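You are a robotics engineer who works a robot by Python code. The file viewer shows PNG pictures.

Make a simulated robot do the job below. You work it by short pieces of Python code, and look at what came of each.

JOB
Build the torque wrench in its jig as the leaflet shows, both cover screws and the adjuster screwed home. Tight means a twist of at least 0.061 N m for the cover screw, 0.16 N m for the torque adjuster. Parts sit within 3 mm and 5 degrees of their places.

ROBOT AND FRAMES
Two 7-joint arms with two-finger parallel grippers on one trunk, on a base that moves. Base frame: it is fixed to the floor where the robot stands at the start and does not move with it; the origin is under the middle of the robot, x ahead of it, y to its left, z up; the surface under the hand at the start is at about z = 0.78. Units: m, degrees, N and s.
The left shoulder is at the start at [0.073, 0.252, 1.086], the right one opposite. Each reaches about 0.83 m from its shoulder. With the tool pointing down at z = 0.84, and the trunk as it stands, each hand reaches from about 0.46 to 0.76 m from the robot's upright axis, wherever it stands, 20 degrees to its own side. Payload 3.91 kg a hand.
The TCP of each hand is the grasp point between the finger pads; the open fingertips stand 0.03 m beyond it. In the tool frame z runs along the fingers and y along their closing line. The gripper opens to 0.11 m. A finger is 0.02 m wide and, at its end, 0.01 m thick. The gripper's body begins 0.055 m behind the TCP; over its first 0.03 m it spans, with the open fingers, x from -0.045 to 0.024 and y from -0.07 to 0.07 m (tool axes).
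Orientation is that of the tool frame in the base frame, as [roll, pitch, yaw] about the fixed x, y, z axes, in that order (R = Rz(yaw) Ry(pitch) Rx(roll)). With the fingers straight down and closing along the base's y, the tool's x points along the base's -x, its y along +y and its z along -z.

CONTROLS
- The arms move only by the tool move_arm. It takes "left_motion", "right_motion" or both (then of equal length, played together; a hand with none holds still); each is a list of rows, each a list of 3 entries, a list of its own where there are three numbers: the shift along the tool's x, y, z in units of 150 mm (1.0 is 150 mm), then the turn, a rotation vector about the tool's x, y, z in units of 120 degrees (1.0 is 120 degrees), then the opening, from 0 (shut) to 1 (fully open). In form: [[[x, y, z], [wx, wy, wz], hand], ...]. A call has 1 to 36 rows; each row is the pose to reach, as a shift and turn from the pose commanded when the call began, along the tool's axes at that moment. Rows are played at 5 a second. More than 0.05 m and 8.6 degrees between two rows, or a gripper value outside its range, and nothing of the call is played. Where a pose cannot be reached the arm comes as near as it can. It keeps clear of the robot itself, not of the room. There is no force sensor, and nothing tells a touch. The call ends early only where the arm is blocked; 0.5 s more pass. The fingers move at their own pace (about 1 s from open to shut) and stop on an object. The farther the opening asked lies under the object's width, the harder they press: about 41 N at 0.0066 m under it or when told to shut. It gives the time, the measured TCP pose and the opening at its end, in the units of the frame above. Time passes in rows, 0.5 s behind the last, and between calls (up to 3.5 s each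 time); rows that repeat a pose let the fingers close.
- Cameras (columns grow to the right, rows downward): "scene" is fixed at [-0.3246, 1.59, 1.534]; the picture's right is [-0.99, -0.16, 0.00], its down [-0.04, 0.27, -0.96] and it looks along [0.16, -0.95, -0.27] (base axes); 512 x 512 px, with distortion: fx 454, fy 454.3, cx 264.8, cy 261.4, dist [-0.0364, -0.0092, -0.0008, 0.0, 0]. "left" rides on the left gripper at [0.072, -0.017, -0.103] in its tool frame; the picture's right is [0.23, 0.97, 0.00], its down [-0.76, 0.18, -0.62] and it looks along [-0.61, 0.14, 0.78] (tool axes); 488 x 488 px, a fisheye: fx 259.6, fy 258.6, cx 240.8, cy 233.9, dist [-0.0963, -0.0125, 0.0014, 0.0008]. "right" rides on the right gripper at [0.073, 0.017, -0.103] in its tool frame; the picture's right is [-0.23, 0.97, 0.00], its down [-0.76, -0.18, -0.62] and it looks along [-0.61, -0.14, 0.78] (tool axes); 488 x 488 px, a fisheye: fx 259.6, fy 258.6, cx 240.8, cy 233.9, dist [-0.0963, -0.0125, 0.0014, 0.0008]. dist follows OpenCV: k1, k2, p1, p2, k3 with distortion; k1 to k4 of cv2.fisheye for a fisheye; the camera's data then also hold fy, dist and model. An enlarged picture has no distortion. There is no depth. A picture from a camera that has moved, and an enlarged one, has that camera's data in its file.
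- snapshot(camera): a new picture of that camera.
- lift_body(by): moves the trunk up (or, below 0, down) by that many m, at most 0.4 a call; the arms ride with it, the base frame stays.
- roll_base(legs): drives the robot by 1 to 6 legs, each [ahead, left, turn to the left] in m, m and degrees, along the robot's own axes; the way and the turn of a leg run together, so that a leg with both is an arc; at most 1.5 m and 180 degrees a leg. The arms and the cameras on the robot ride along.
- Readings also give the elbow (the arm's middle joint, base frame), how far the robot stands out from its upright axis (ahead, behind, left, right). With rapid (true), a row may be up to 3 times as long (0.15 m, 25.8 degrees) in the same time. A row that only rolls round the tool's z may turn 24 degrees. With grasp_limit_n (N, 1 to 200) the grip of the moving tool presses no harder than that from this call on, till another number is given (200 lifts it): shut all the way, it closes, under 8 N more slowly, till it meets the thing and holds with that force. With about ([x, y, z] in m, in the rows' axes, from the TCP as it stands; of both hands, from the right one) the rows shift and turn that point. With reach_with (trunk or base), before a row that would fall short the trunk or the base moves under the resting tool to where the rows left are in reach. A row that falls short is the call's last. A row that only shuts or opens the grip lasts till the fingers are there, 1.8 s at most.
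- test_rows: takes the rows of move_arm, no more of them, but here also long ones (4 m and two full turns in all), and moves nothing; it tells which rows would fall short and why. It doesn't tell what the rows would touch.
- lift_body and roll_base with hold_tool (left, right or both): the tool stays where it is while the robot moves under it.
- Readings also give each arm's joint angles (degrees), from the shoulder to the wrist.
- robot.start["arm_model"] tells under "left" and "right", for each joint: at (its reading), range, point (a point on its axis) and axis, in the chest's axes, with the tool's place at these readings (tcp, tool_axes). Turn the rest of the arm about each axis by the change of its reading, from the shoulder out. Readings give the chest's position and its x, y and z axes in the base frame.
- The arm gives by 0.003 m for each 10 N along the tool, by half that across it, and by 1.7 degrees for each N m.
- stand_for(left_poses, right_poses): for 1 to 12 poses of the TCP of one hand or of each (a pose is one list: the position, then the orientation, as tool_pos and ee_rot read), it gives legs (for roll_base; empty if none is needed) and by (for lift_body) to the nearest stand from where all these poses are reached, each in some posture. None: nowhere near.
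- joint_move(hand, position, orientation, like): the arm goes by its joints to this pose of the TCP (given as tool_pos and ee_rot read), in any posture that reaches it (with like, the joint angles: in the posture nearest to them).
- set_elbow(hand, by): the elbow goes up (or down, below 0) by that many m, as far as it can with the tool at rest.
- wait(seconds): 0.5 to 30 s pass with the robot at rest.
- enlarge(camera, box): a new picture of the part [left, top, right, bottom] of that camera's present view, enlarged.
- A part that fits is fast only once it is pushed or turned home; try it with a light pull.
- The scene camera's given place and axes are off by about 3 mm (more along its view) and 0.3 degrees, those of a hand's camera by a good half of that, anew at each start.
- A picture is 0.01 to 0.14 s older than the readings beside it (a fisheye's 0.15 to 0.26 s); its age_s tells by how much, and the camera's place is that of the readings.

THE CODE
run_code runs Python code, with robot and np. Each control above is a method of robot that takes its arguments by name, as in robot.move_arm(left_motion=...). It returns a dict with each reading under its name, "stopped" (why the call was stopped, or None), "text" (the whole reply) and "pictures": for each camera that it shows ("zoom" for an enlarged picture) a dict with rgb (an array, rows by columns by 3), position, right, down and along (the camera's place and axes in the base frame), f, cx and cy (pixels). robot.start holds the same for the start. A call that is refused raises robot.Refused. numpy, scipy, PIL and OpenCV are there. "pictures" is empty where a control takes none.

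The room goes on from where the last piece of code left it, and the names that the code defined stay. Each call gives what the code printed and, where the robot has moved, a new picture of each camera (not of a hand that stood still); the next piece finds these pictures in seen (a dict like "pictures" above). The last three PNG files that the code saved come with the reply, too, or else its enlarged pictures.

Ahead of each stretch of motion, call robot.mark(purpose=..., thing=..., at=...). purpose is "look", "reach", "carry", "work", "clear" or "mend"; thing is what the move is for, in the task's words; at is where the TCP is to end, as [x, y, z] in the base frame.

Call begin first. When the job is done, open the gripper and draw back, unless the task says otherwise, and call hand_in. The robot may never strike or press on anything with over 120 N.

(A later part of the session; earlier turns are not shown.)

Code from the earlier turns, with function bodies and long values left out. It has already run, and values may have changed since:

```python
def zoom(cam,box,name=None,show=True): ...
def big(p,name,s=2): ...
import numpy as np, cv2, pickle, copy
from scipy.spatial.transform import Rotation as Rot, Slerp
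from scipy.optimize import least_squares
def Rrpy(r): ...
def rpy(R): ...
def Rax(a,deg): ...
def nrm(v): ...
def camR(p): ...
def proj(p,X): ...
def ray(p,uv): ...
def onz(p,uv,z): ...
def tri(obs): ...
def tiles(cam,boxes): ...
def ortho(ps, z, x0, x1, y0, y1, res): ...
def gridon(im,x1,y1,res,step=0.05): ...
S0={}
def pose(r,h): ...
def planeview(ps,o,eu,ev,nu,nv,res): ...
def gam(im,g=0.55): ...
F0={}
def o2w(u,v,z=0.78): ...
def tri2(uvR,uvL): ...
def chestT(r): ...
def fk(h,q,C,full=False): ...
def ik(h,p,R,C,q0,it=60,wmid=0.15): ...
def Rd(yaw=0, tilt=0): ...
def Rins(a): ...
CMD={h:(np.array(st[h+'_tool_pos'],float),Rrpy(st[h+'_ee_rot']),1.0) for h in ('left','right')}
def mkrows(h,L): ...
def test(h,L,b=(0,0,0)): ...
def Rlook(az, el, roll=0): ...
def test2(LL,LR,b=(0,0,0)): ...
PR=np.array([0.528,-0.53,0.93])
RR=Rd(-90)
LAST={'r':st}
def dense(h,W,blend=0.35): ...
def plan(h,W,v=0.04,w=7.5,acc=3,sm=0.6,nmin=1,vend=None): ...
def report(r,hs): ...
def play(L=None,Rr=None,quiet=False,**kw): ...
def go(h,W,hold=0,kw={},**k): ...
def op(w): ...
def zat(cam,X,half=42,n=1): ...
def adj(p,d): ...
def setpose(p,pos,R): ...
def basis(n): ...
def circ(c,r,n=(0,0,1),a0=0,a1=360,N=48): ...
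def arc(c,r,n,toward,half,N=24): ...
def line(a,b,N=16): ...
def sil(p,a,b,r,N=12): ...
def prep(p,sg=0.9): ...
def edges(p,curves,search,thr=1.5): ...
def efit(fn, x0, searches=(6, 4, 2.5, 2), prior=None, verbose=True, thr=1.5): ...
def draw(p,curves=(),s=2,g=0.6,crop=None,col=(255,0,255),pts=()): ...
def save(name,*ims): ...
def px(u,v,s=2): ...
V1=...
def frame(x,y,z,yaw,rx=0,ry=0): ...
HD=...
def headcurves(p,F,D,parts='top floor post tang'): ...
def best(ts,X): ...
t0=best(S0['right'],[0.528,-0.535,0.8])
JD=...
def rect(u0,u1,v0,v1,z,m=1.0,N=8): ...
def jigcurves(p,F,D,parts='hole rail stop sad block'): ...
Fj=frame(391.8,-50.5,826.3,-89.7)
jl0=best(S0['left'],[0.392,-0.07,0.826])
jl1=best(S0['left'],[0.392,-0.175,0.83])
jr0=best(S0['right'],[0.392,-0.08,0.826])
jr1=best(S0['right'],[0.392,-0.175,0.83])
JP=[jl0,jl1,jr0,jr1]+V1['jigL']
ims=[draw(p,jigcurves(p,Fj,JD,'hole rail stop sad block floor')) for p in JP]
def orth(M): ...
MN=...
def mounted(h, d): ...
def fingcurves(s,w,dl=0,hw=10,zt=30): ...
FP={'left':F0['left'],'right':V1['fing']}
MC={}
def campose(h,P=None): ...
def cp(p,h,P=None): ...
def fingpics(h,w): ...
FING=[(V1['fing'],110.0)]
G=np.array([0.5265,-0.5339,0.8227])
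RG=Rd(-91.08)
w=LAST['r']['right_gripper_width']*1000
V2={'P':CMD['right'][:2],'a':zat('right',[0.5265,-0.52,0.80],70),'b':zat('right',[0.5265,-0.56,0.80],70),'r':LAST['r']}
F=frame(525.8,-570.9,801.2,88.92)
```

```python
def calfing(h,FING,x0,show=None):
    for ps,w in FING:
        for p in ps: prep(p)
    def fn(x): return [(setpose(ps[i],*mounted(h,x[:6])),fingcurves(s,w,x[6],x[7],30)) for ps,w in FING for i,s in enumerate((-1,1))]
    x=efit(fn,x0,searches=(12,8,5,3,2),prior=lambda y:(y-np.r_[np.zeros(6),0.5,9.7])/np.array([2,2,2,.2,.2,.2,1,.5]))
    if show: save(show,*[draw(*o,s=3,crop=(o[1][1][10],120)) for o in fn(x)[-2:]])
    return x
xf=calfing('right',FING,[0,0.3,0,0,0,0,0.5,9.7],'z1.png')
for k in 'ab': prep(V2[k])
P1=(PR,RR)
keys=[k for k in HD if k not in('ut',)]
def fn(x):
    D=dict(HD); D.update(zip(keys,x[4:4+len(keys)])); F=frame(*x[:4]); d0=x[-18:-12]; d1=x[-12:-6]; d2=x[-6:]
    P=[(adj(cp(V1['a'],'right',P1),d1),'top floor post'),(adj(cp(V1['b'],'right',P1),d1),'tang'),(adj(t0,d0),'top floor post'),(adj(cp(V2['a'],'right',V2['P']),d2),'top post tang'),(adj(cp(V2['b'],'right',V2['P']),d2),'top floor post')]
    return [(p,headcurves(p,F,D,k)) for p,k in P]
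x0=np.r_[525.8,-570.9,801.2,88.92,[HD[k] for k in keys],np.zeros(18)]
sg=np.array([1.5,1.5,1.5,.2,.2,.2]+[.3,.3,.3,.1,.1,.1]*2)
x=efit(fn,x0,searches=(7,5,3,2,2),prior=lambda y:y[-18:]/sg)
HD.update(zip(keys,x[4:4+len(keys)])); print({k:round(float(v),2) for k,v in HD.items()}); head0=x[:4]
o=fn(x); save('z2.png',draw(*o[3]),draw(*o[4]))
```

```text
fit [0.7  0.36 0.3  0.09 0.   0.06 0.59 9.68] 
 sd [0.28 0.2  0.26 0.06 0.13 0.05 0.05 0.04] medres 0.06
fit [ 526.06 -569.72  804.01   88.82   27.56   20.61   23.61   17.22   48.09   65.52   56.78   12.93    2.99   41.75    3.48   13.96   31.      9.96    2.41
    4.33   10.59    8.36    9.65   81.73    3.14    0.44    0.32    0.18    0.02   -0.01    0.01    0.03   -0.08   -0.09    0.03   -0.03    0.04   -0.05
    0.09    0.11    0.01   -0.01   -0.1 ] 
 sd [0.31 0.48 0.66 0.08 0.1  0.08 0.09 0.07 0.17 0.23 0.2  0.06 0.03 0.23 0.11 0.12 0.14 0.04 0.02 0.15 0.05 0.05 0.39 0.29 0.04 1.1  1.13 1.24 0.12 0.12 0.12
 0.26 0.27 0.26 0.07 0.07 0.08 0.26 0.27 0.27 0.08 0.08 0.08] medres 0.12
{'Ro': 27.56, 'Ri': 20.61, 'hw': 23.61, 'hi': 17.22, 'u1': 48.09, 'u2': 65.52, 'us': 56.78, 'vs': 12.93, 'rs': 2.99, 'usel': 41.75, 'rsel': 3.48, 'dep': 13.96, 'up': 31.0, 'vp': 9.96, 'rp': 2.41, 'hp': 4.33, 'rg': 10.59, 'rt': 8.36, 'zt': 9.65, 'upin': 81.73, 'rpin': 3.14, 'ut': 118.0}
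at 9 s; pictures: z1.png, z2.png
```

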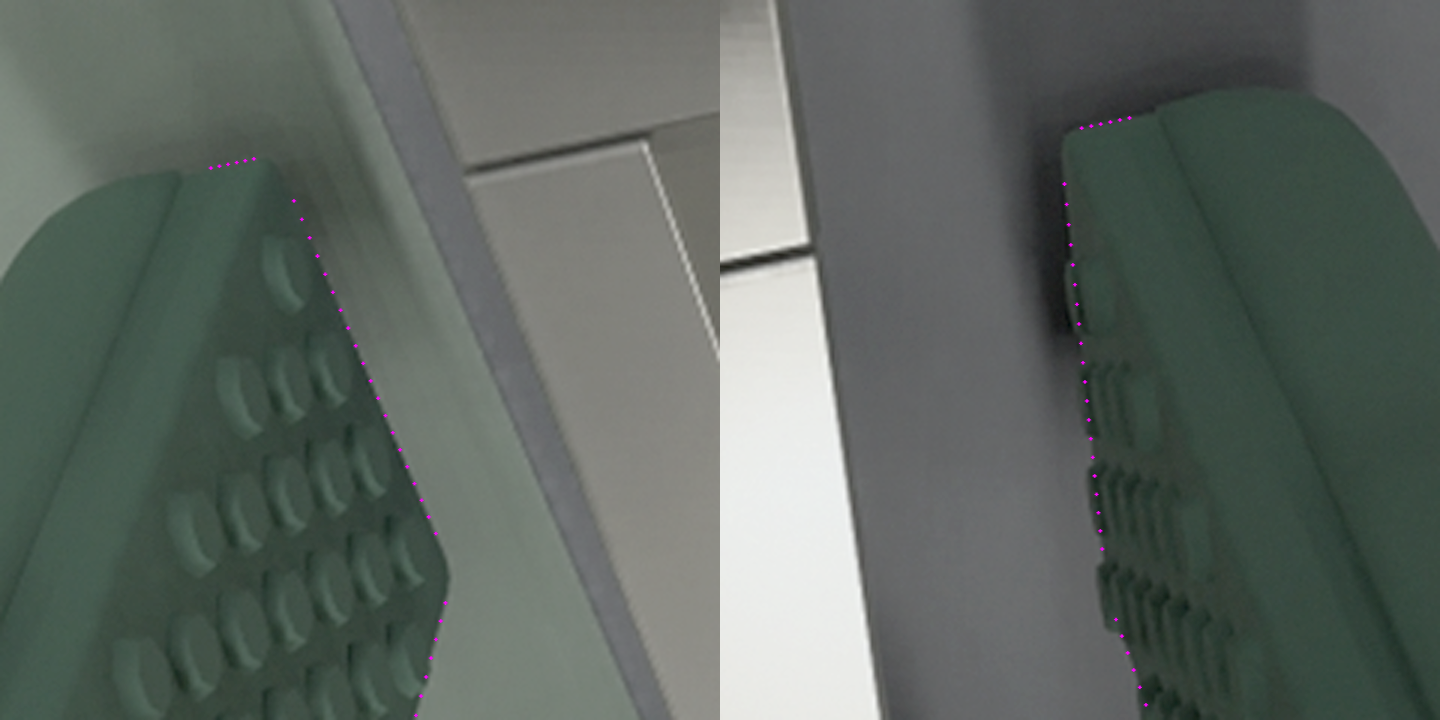

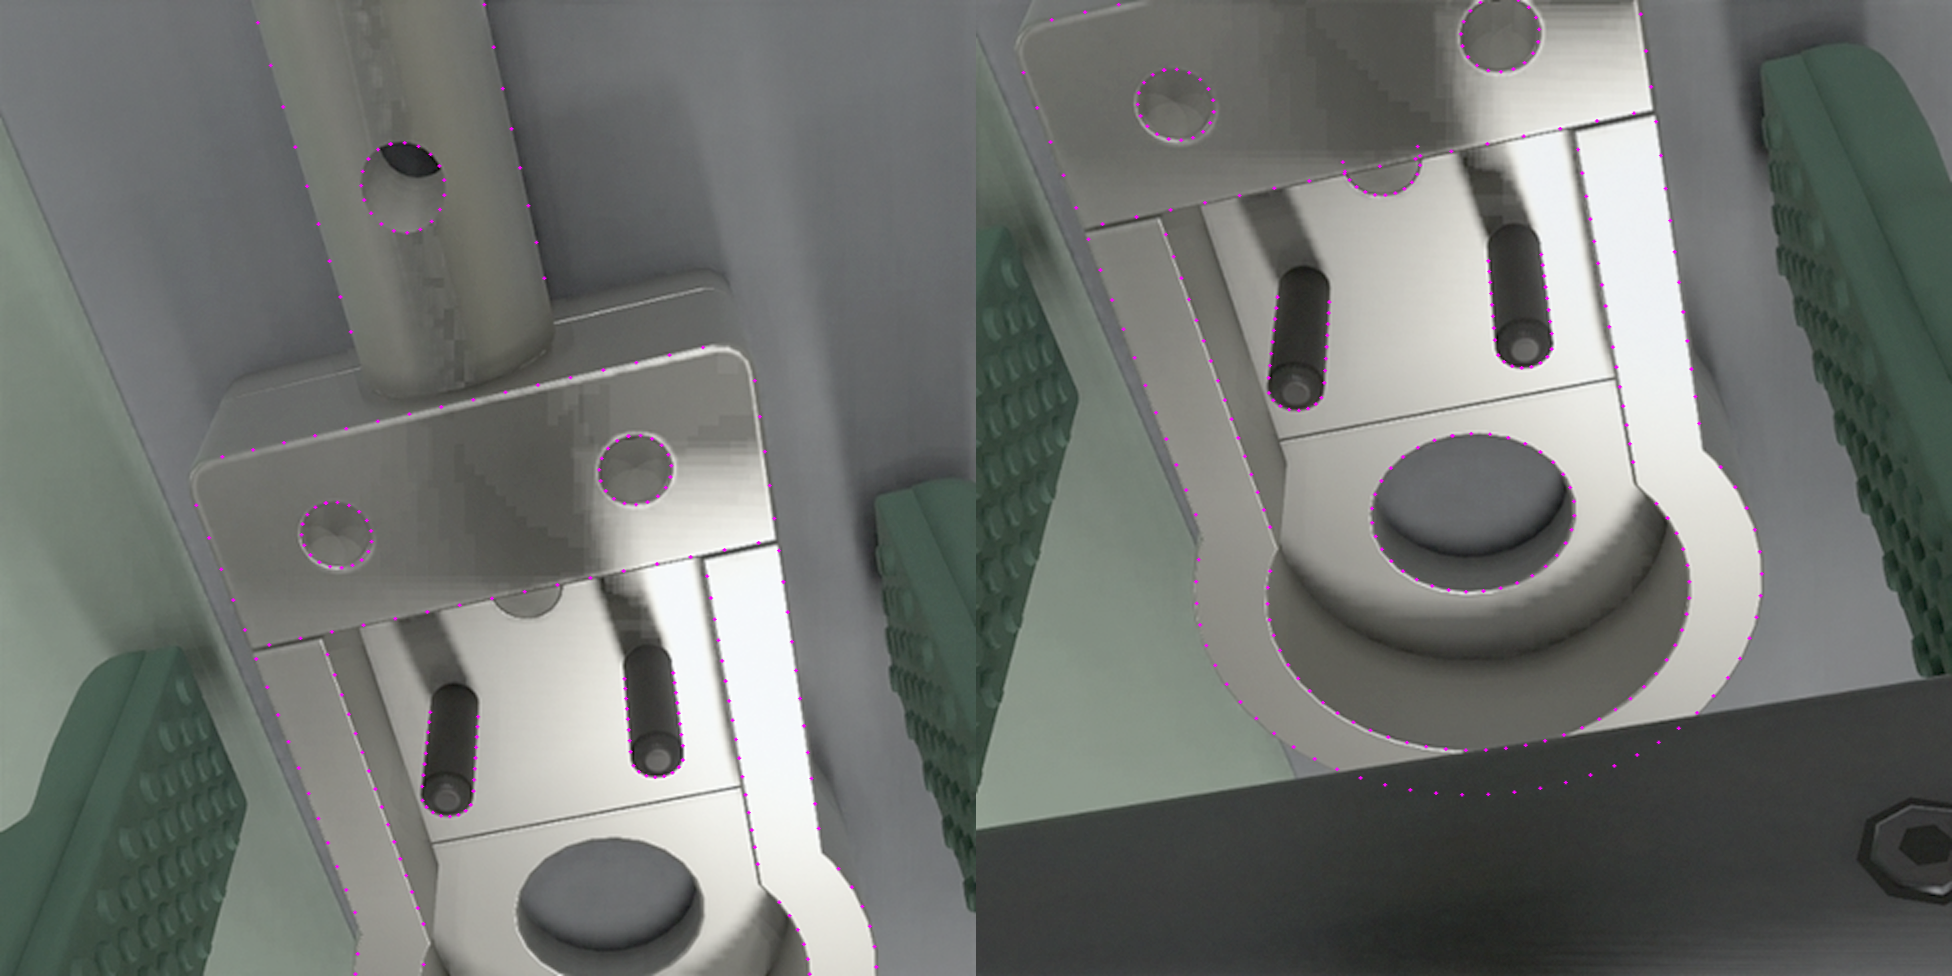

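```python
def onplane(p,uv,o,n):
    d=ray(p,uv); return p['position']+d*(((np.array(o)-p['position'])@n)/(d@n))
F=frame(*head0); pa=o[3][0]
nU=nrm(F([1,0,0])-F([0,0,0]))
for uv in [(640,301),(640,283),(300,377),(300,362)]: print(onplane(pa,px(*uv),F([HD['u2']+0.2,0,0]),nU)*1000-[0,0,head0[2]])
MC['right']=np.r_[xf[:6]]
FINGL=[(F0['left'],110.0)]
def fnl(x): return [(setpose(F0['left'][i],*mounted('left',x[:6])),fingcurves(s,110,0.59,9.68)) for i,s in enumerate((-1,1))]
MC['left']=efit(fnl,[0,-2.3,0,0,0,0],searches=(12,8,5,3,2),prior=lambda y:y/np.array([2,2,2,.2,.2,.2]))
def fixmount(p,h):
    # given camera data -> corrected for the mount
    R=camR(p)@MN[h][1].T; t=p['position']-R@MN[h][0]; return setpose(p,*campose(h,(t,R)))
for p in JP: prep(p)
keys=['rh','vi','vo','ra','rb','hr','sa','sb','sv','s1a','s1b','s2a','s2b','svi','svo','sh','sz','bu2','bv']
JD.update(ra=15.5,rb=58,bu2=61.5,rh=12.2)
def fn(x):
    D=dict(JD); D.update(zip(keys,x[4:4+len(keys)])); F=frame(*x[:4]); d0=x[-18:-12]; d1=x[-12:-6]; d2=x[-6:]
    P=[(adj(fixmount(jl0,'left'),d0),'hole rail stop block'),(adj(fixmount(jl1,'left'),d0),'sad floor'),(adj(fixmount(jr1,'right'),d1),'hole rail sad floor block'),(adj(fixmount(JP[4],'left'),d2),'hole rail stop block sad')]
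    return [(p,jigcurves(p,F,D,k)) for p,k in P]
x0=np.r_[391.5,-51.5,827.5,-89.7,[JD[k] for k in keys],np.zeros(18)]
o2=fn(x0); save('z1.png',draw(*o2[0]),draw(*o2[3])); save('z2.png',draw(*o2[1]),draw(*o2[2]))
```

```text
[ 543.1599 -504.3393  -13.9471]
[ 543.4072 -504.3444  -18.8328]
[ 512.324  -503.7034  -14.8317]
[ 511.7774 -503.6921  -19.0629]
fit [ 0.79 -1.36 -0.39  0.05  0.11  0.02] 
 sd [0.29 0.34 0.22 0.1  0.14 0.08] medres 0.08
at 9 s; pictures: z1.png, z2.png
```

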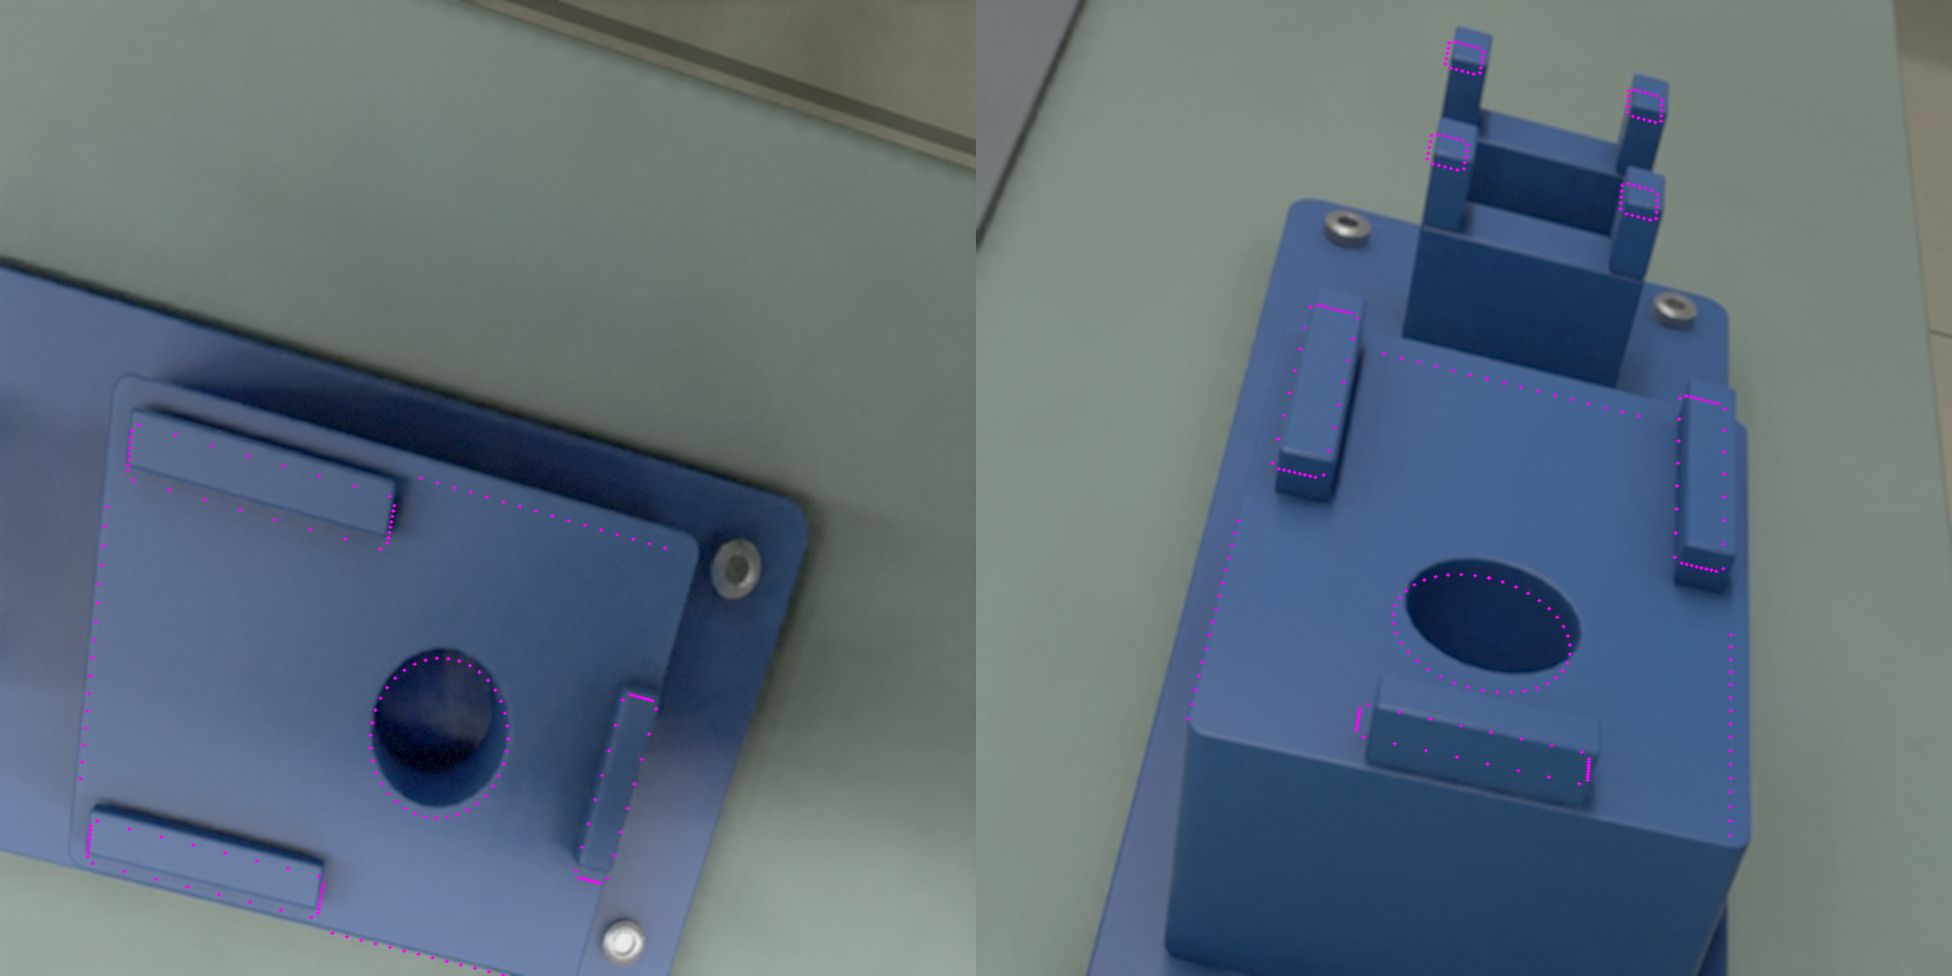

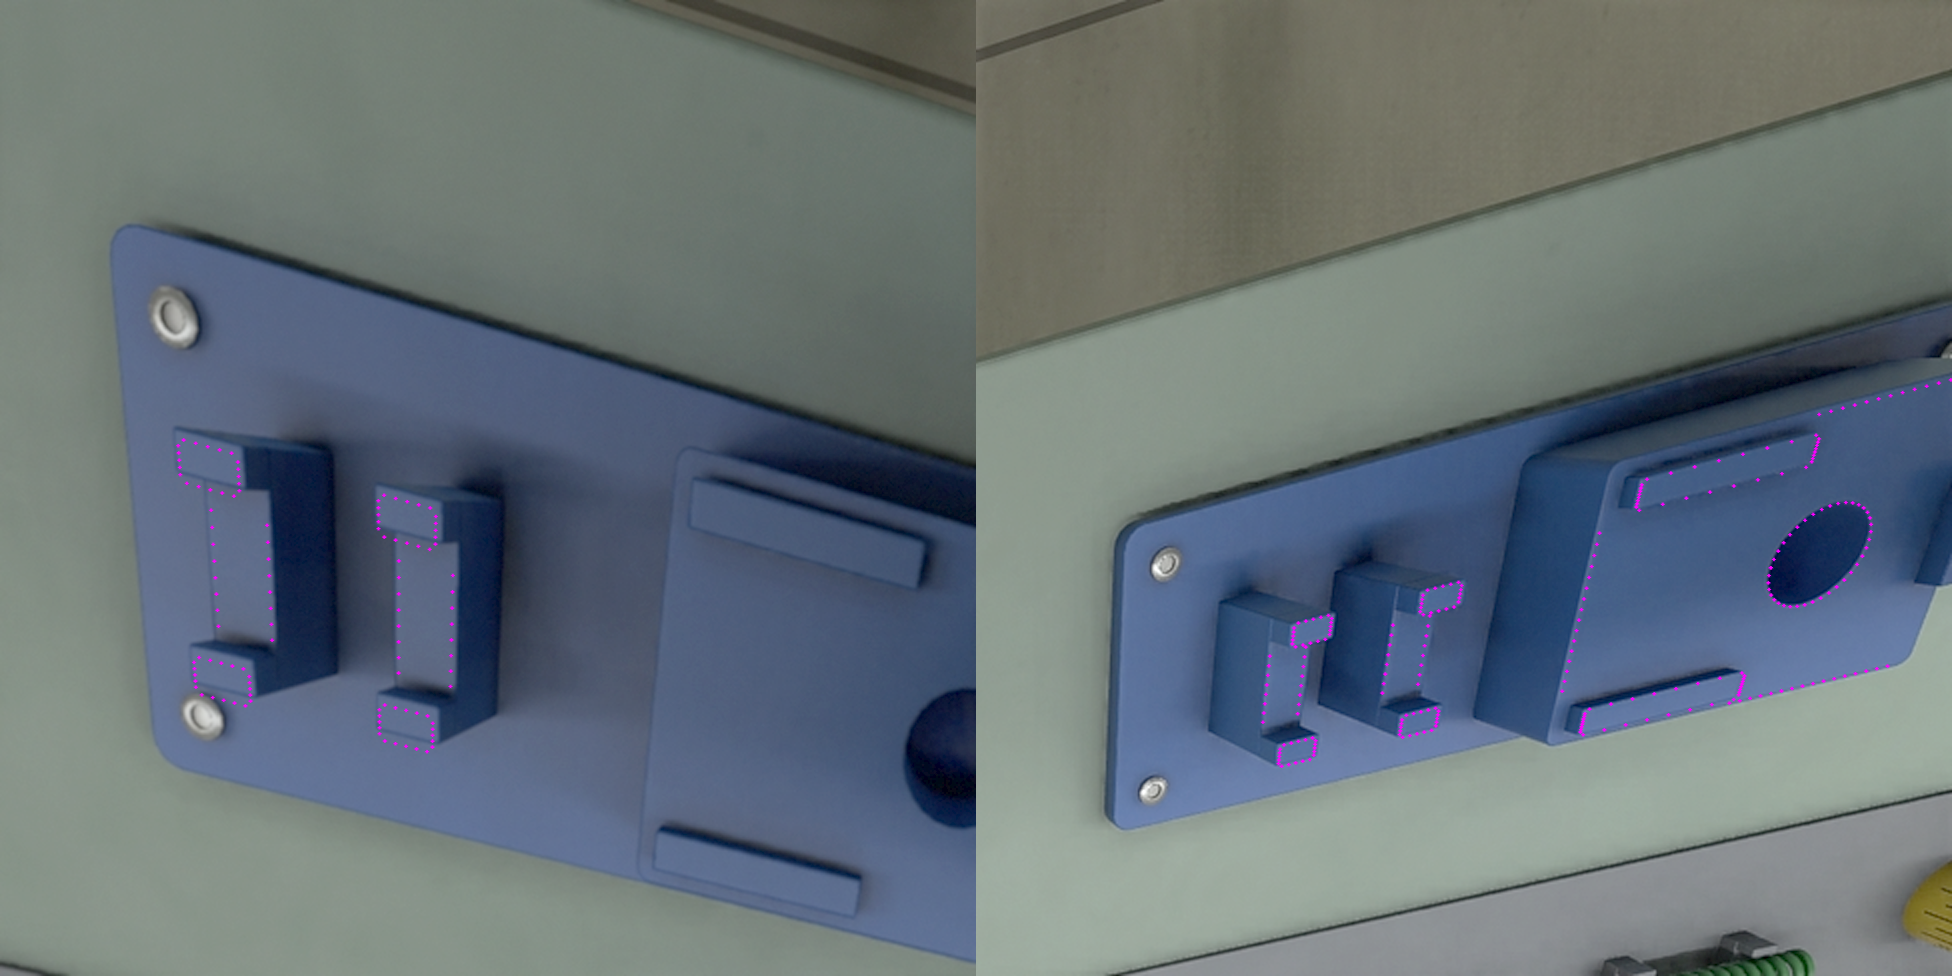

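```python
obsJ=[(0,(0,0,0),(439,727)),(3,(0,0,0),(517,615)),(2,(0,0,0),(842,553))]
for i,L in ((1,[(210,458),(222,671),(409,513),(410,717)]),(2,[(335,628),(320,749),(465,595),(441,719)]),(3,[(674,90),(498,43),(668,186),(481,136)])):
    for (u,v),uv in zip([(141,-16),(141,16),(107,-16),(107,16)],L): obsJ.append((i,(u,v,10),uv))
sgJ=np.array([1,1,1,.15,.15,.15]*3)
def res(y):
    x=np.r_[y[:4],[JD[k] for k in keys],y[4:22]]; o=fn(x); F=frame(*y[:4])
    return np.r_[np.concatenate([proj(o[i][0],F(np.array(X)*[y[22],y[22],1]))-px(*uv) for i,X,uv in obsJ]),y[4:22]/sgJ]
s=least_squares(res,np.r_[x0[:4],np.zeros(18),1]); print(s.x.round(2),np.abs(s.fun).max())
x=efit(fn,np.r_[s.x[:4],[JD[k] for k in keys],s.x[4:22]],searches=(4,3,2,2),prior=lambda y:y[-18:]/sgJ)
JD.update(zip(keys,x[4:4+len(keys)])); print({k:round(float(v),2) for k,v in JD.items()}); jig0=x[:4]; dL0=x[-6:]
o2=fn(x); save('z1.png',draw(*o2[0]),draw(*o2[3])); save('z2.png',draw(*o2[1]),draw(*o2[2]))
```

```text
[390.07 -52.59 828.48 -89.62  -0.52   0.38  -0.29  -0.03  -0.06  -0.02   0.29  -0.13   0.02   0.     0.03  -0.03   0.12   0.39   0.21  -0.15   0.01  -0.
   0.99] 1.3611035631814445
fit [390.36 -52.61 828.68 -89.62  11.96  24.75  31.88  15.73  57.63   6.7  -32.29 -28.82  13.91 100.23 111.8  134.23 145.75  12.79  18.94   9.75  -2.51  61.9
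  36.02  -0.52   0.06   0.39  -0.02   0.03  -0.17   0.17  -0.24  -0.49   0.01  -0.01   0.    -0.04   0.08  -0.13  -0.16  -0.04   0.06] 
 sd [0.74 0.74 1.05 0.09 0.05 0.12 0.13 0.15 0.2  0.14 0.25 0.24 0.17 0.27 0.29 0.34 0.37 0.11 0.09 0.21 0.31 0.22 0.11 0.82 0.78 0.76 0.13 0.11 0.12 0.95 0.86
 0.9  0.12 0.1  0.09 0.79 0.92 0.79 0.1  0.1  0.1 ] medres 0.13
{'rh': 11.96, 'vi': 24.75, 'vo': 31.88, 'ra': 15.73, 'rb': 57.63, 'hr': 6.7, 'sa': -32.29, 'sb': -28.82, 'sv': 13.91, 's1a': 100.23, 's1b': 111.8, 's2a': 134.23, 's2b': 145.75, 'svi': 12.79, 'svo': 18.94, 'sh': 9.75, 'sz': -2.51, 'bu1': -35.0, 'bu2': 61.9, 'bv': 36.02, 'zb': -38.5, 'bo1': -52.0, 'bo2': 164.0, 'bov': 33.5, 'rbo': 1.8}
at 9 s; pictures: z1.png, z2.png
```

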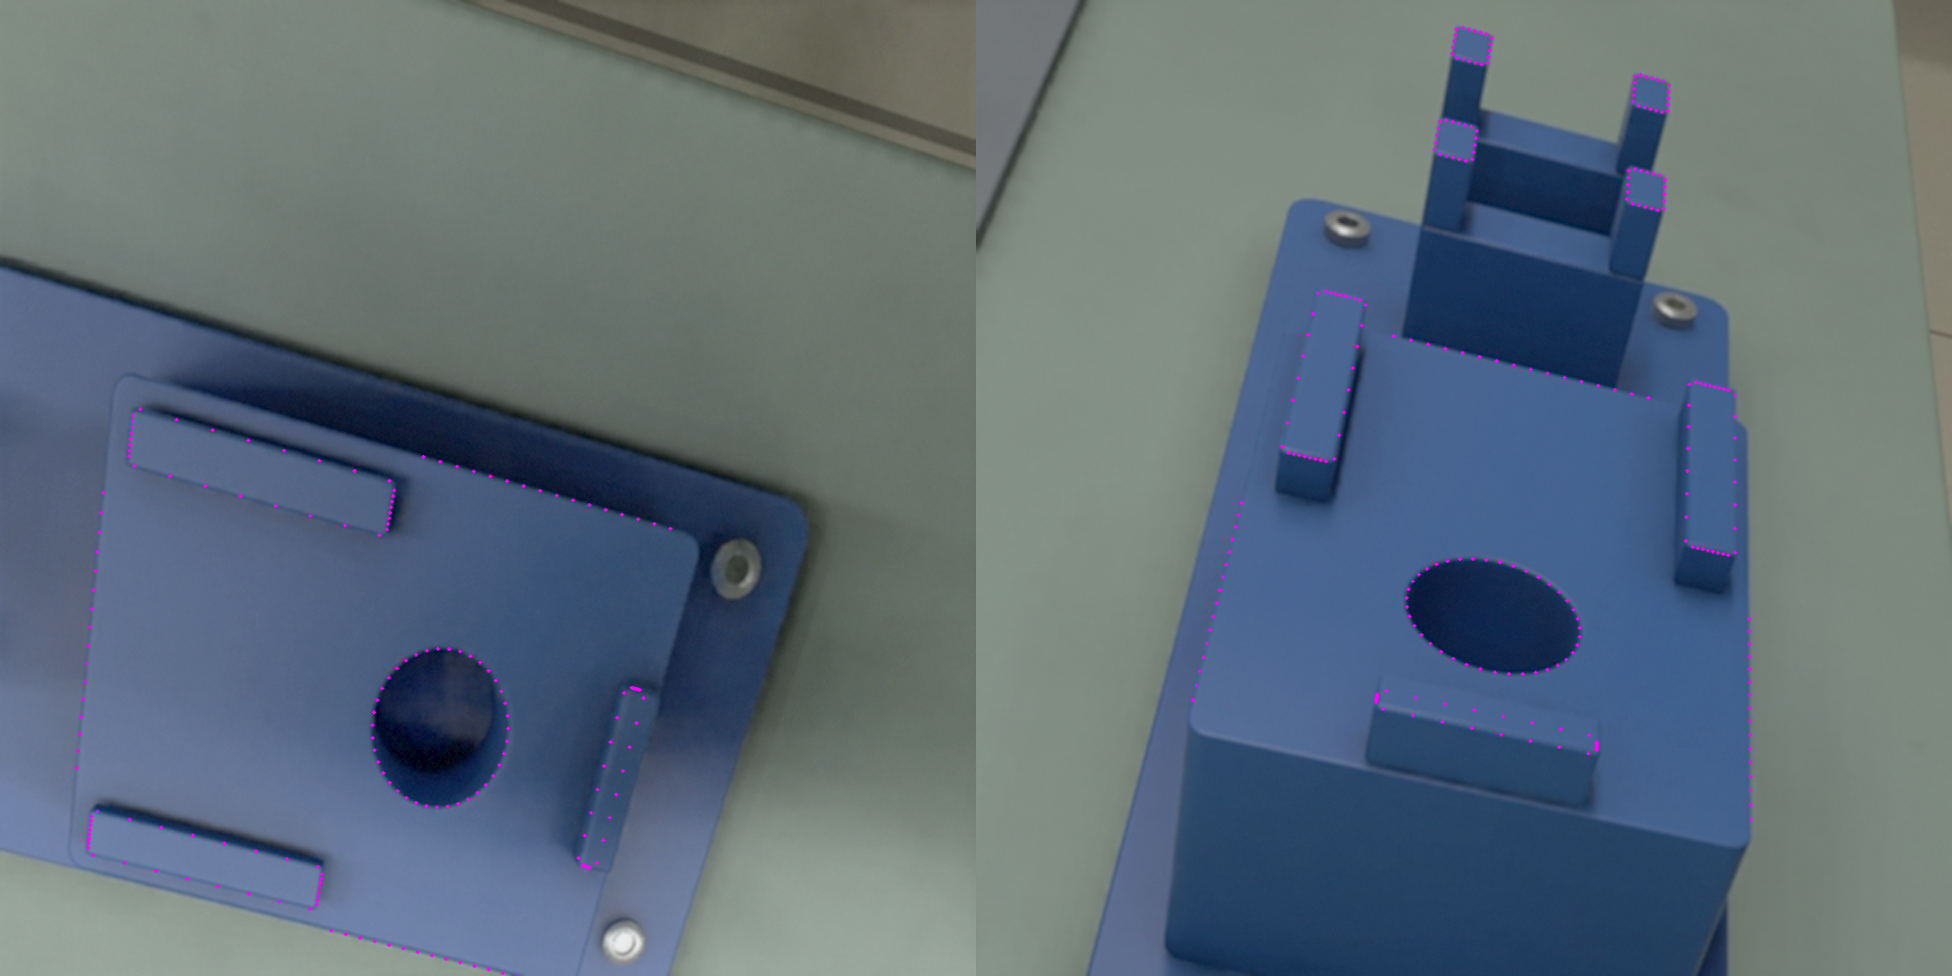

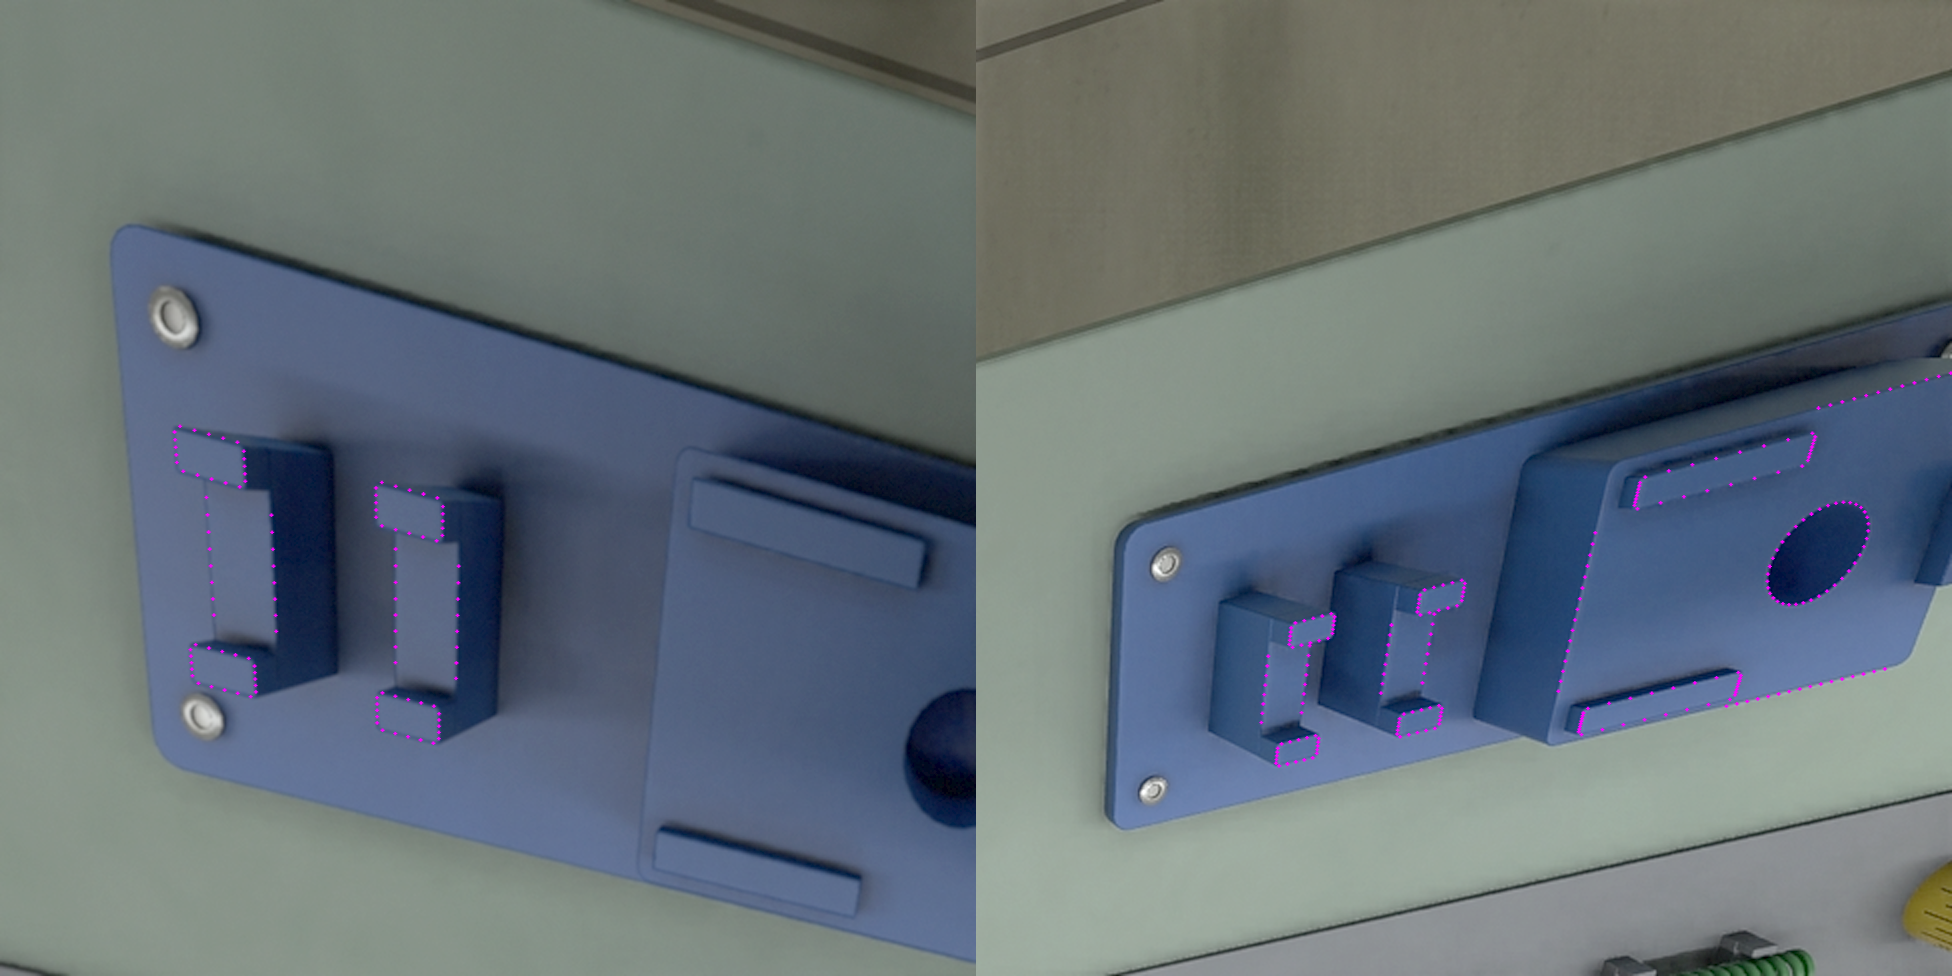

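```python
JD.update(sa=-34.4,sb=-28.4)
def grip(h,g,n=1,**kw):
    p,R,_=CMD[h]; L=[(p,R,g)]*n
    return play(L,None,**kw) if h=='left' else play(None,L,**kw)
def chk(h,L):
    out=[]
    idx=np.unique(np.linspace(0,len(L)-1,min(len(L),36)).round().astype(int))
    return robot.test_rows(**{h+'_motion':mkrows(h,[L[i] for i in idx])})['text']
H=np.array([0.3906,-0.0884,0.8800]); RH=Rd(90.45)
W=[(G+[0,0,0.07],RG,0),(np.array([0.46,-0.32,0.92]),Rd(0),0),(H+[0,0,0.03],RH,0),(H,RH,0,0.02)]
t=chk('right',plan('right',W,w=8)); print(t)
if 'every row' in t:
    robot.mark(purpose='reach',thing='wrench head',at=G.tolist())
    grip('right',0)
    w=LAST['r']['right_gripper_width']
    if 0.042<w<0.05:
        robot.mark(purpose='carry',thing='wrench head',at=H.tolist())
        go('right',W,w=8)
```

```text
right hand would fall short: row 27, 28, 29 (row 27: joint 1, 7 at its end (1 is at the shoulder); short by 0.006 m and 169.0 degrees; another posture of the arm reaches the last pose; with reach_with the robot looks for a place from which the rows are in reach)
at 9 s; pictures: scene
```

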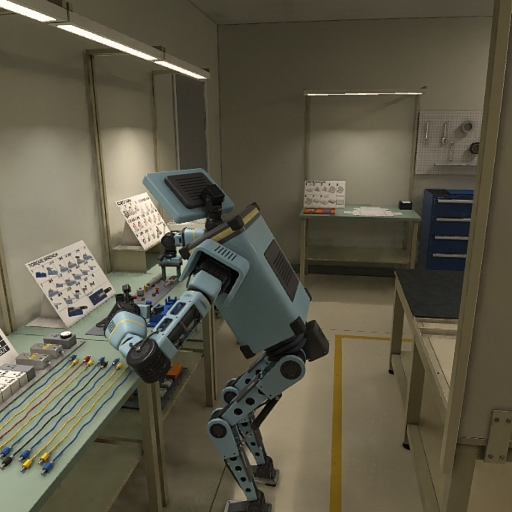

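```python
def mkrows(h,L):
    p0,Rr,_=CMD[h]; rows=[]; prev=np.zeros(3)
    for p,R,g in L:
        v=Rot.from_matrix(Rr.T@R).as_rotvec(); a=np.linalg.norm(v)
        if a>1e-6: v=min([v,v*(1-2*np.pi/a),v*(1+2*np.pi/a)],key=lambda u:np.linalg.norm(u-prev))
        prev=v
        rows.append([list(map(float,Rr.T@(np.array(p)-p0)/0.15)),list(map(float,np.degrees(v)/120)),float(g)])
    return rows
t=chk('right',plan('right',W,w=8)); print(t)
if 'every row' in t:
    robot.mark(purpose='reach',thing='wrench head',at=G.tolist())
    grip('right',0)
    w=LAST['r']['right_gripper_width']
    if 0.042<w<0.05:
        robot.mark(purpose='carry',thing='wrench head',at=H.tolist())
        go('right',W,w=8)
```

```text
every row is in reach
right t=10.4 [ 0.5258 -0.5354  0.822 ] [180.0, 0.1, 89.2] err mm [-0.7 -1.5 -0.7] deg [-0.1   0.    0.28] w 0.0475 q [ 95  67 -66  77  81 -88  99]
right t=16.5 [ 0.3916 -0.0887  0.8795] [-180.0, 0.2, -89.6] err mm [ 1.  -0.3 -0.5] deg [ 0.2   0.   -0.05] w 0.0475 q [108  30 -80 123  83 -99   1]
at 17 s; pictures: scene, right
```

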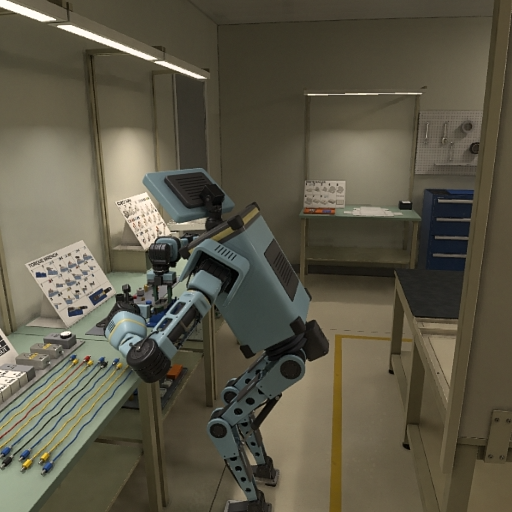

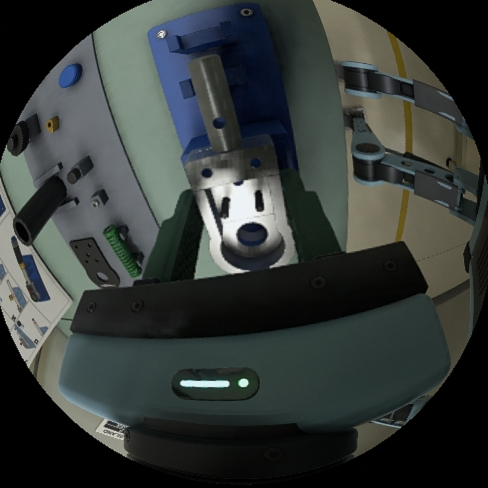

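```python
FJ=frame(*jig0)
LP=adj(fixmount(JP[4],'left'),dL0); LPOSE=(LP['position'],camR(LP))
def lp(p): return setpose(p,*LPOSE)
V3={'P':CMD['right'][:2],'a':zat('right',[0.39,-0.075,0.86],70,2),'b':zat('right',[0.39,-0.16,0.84],55,2),'l':zat('left',[0.39,-0.07,0.845],50,3)}
for k in 'abl': prep(V3[k])
hx=[390.36,-52.6,861.3,-89.62]
pa,pb,pl=cp(V3['a'],'right'),cp(V3['b'],'right'),lp(V3['l'])
save('z1.png',draw(pa,headcurves(pa,frame(*hx),HD)+jigcurves(pa,FJ,JD,'rail')),draw(pb,headcurves(pb,frame(*hx),HD,'tang')+jigcurves(pb,FJ,JD,'sad floor')))
save('z2.png',draw(pl,headcurves(pl,frame(*hx),HD,'top post')+jigcurves(pl,FJ,JD,'rail stop block hole'),s=3))
```

```text
at 17 s; pictures: z1.png, z2.png
```

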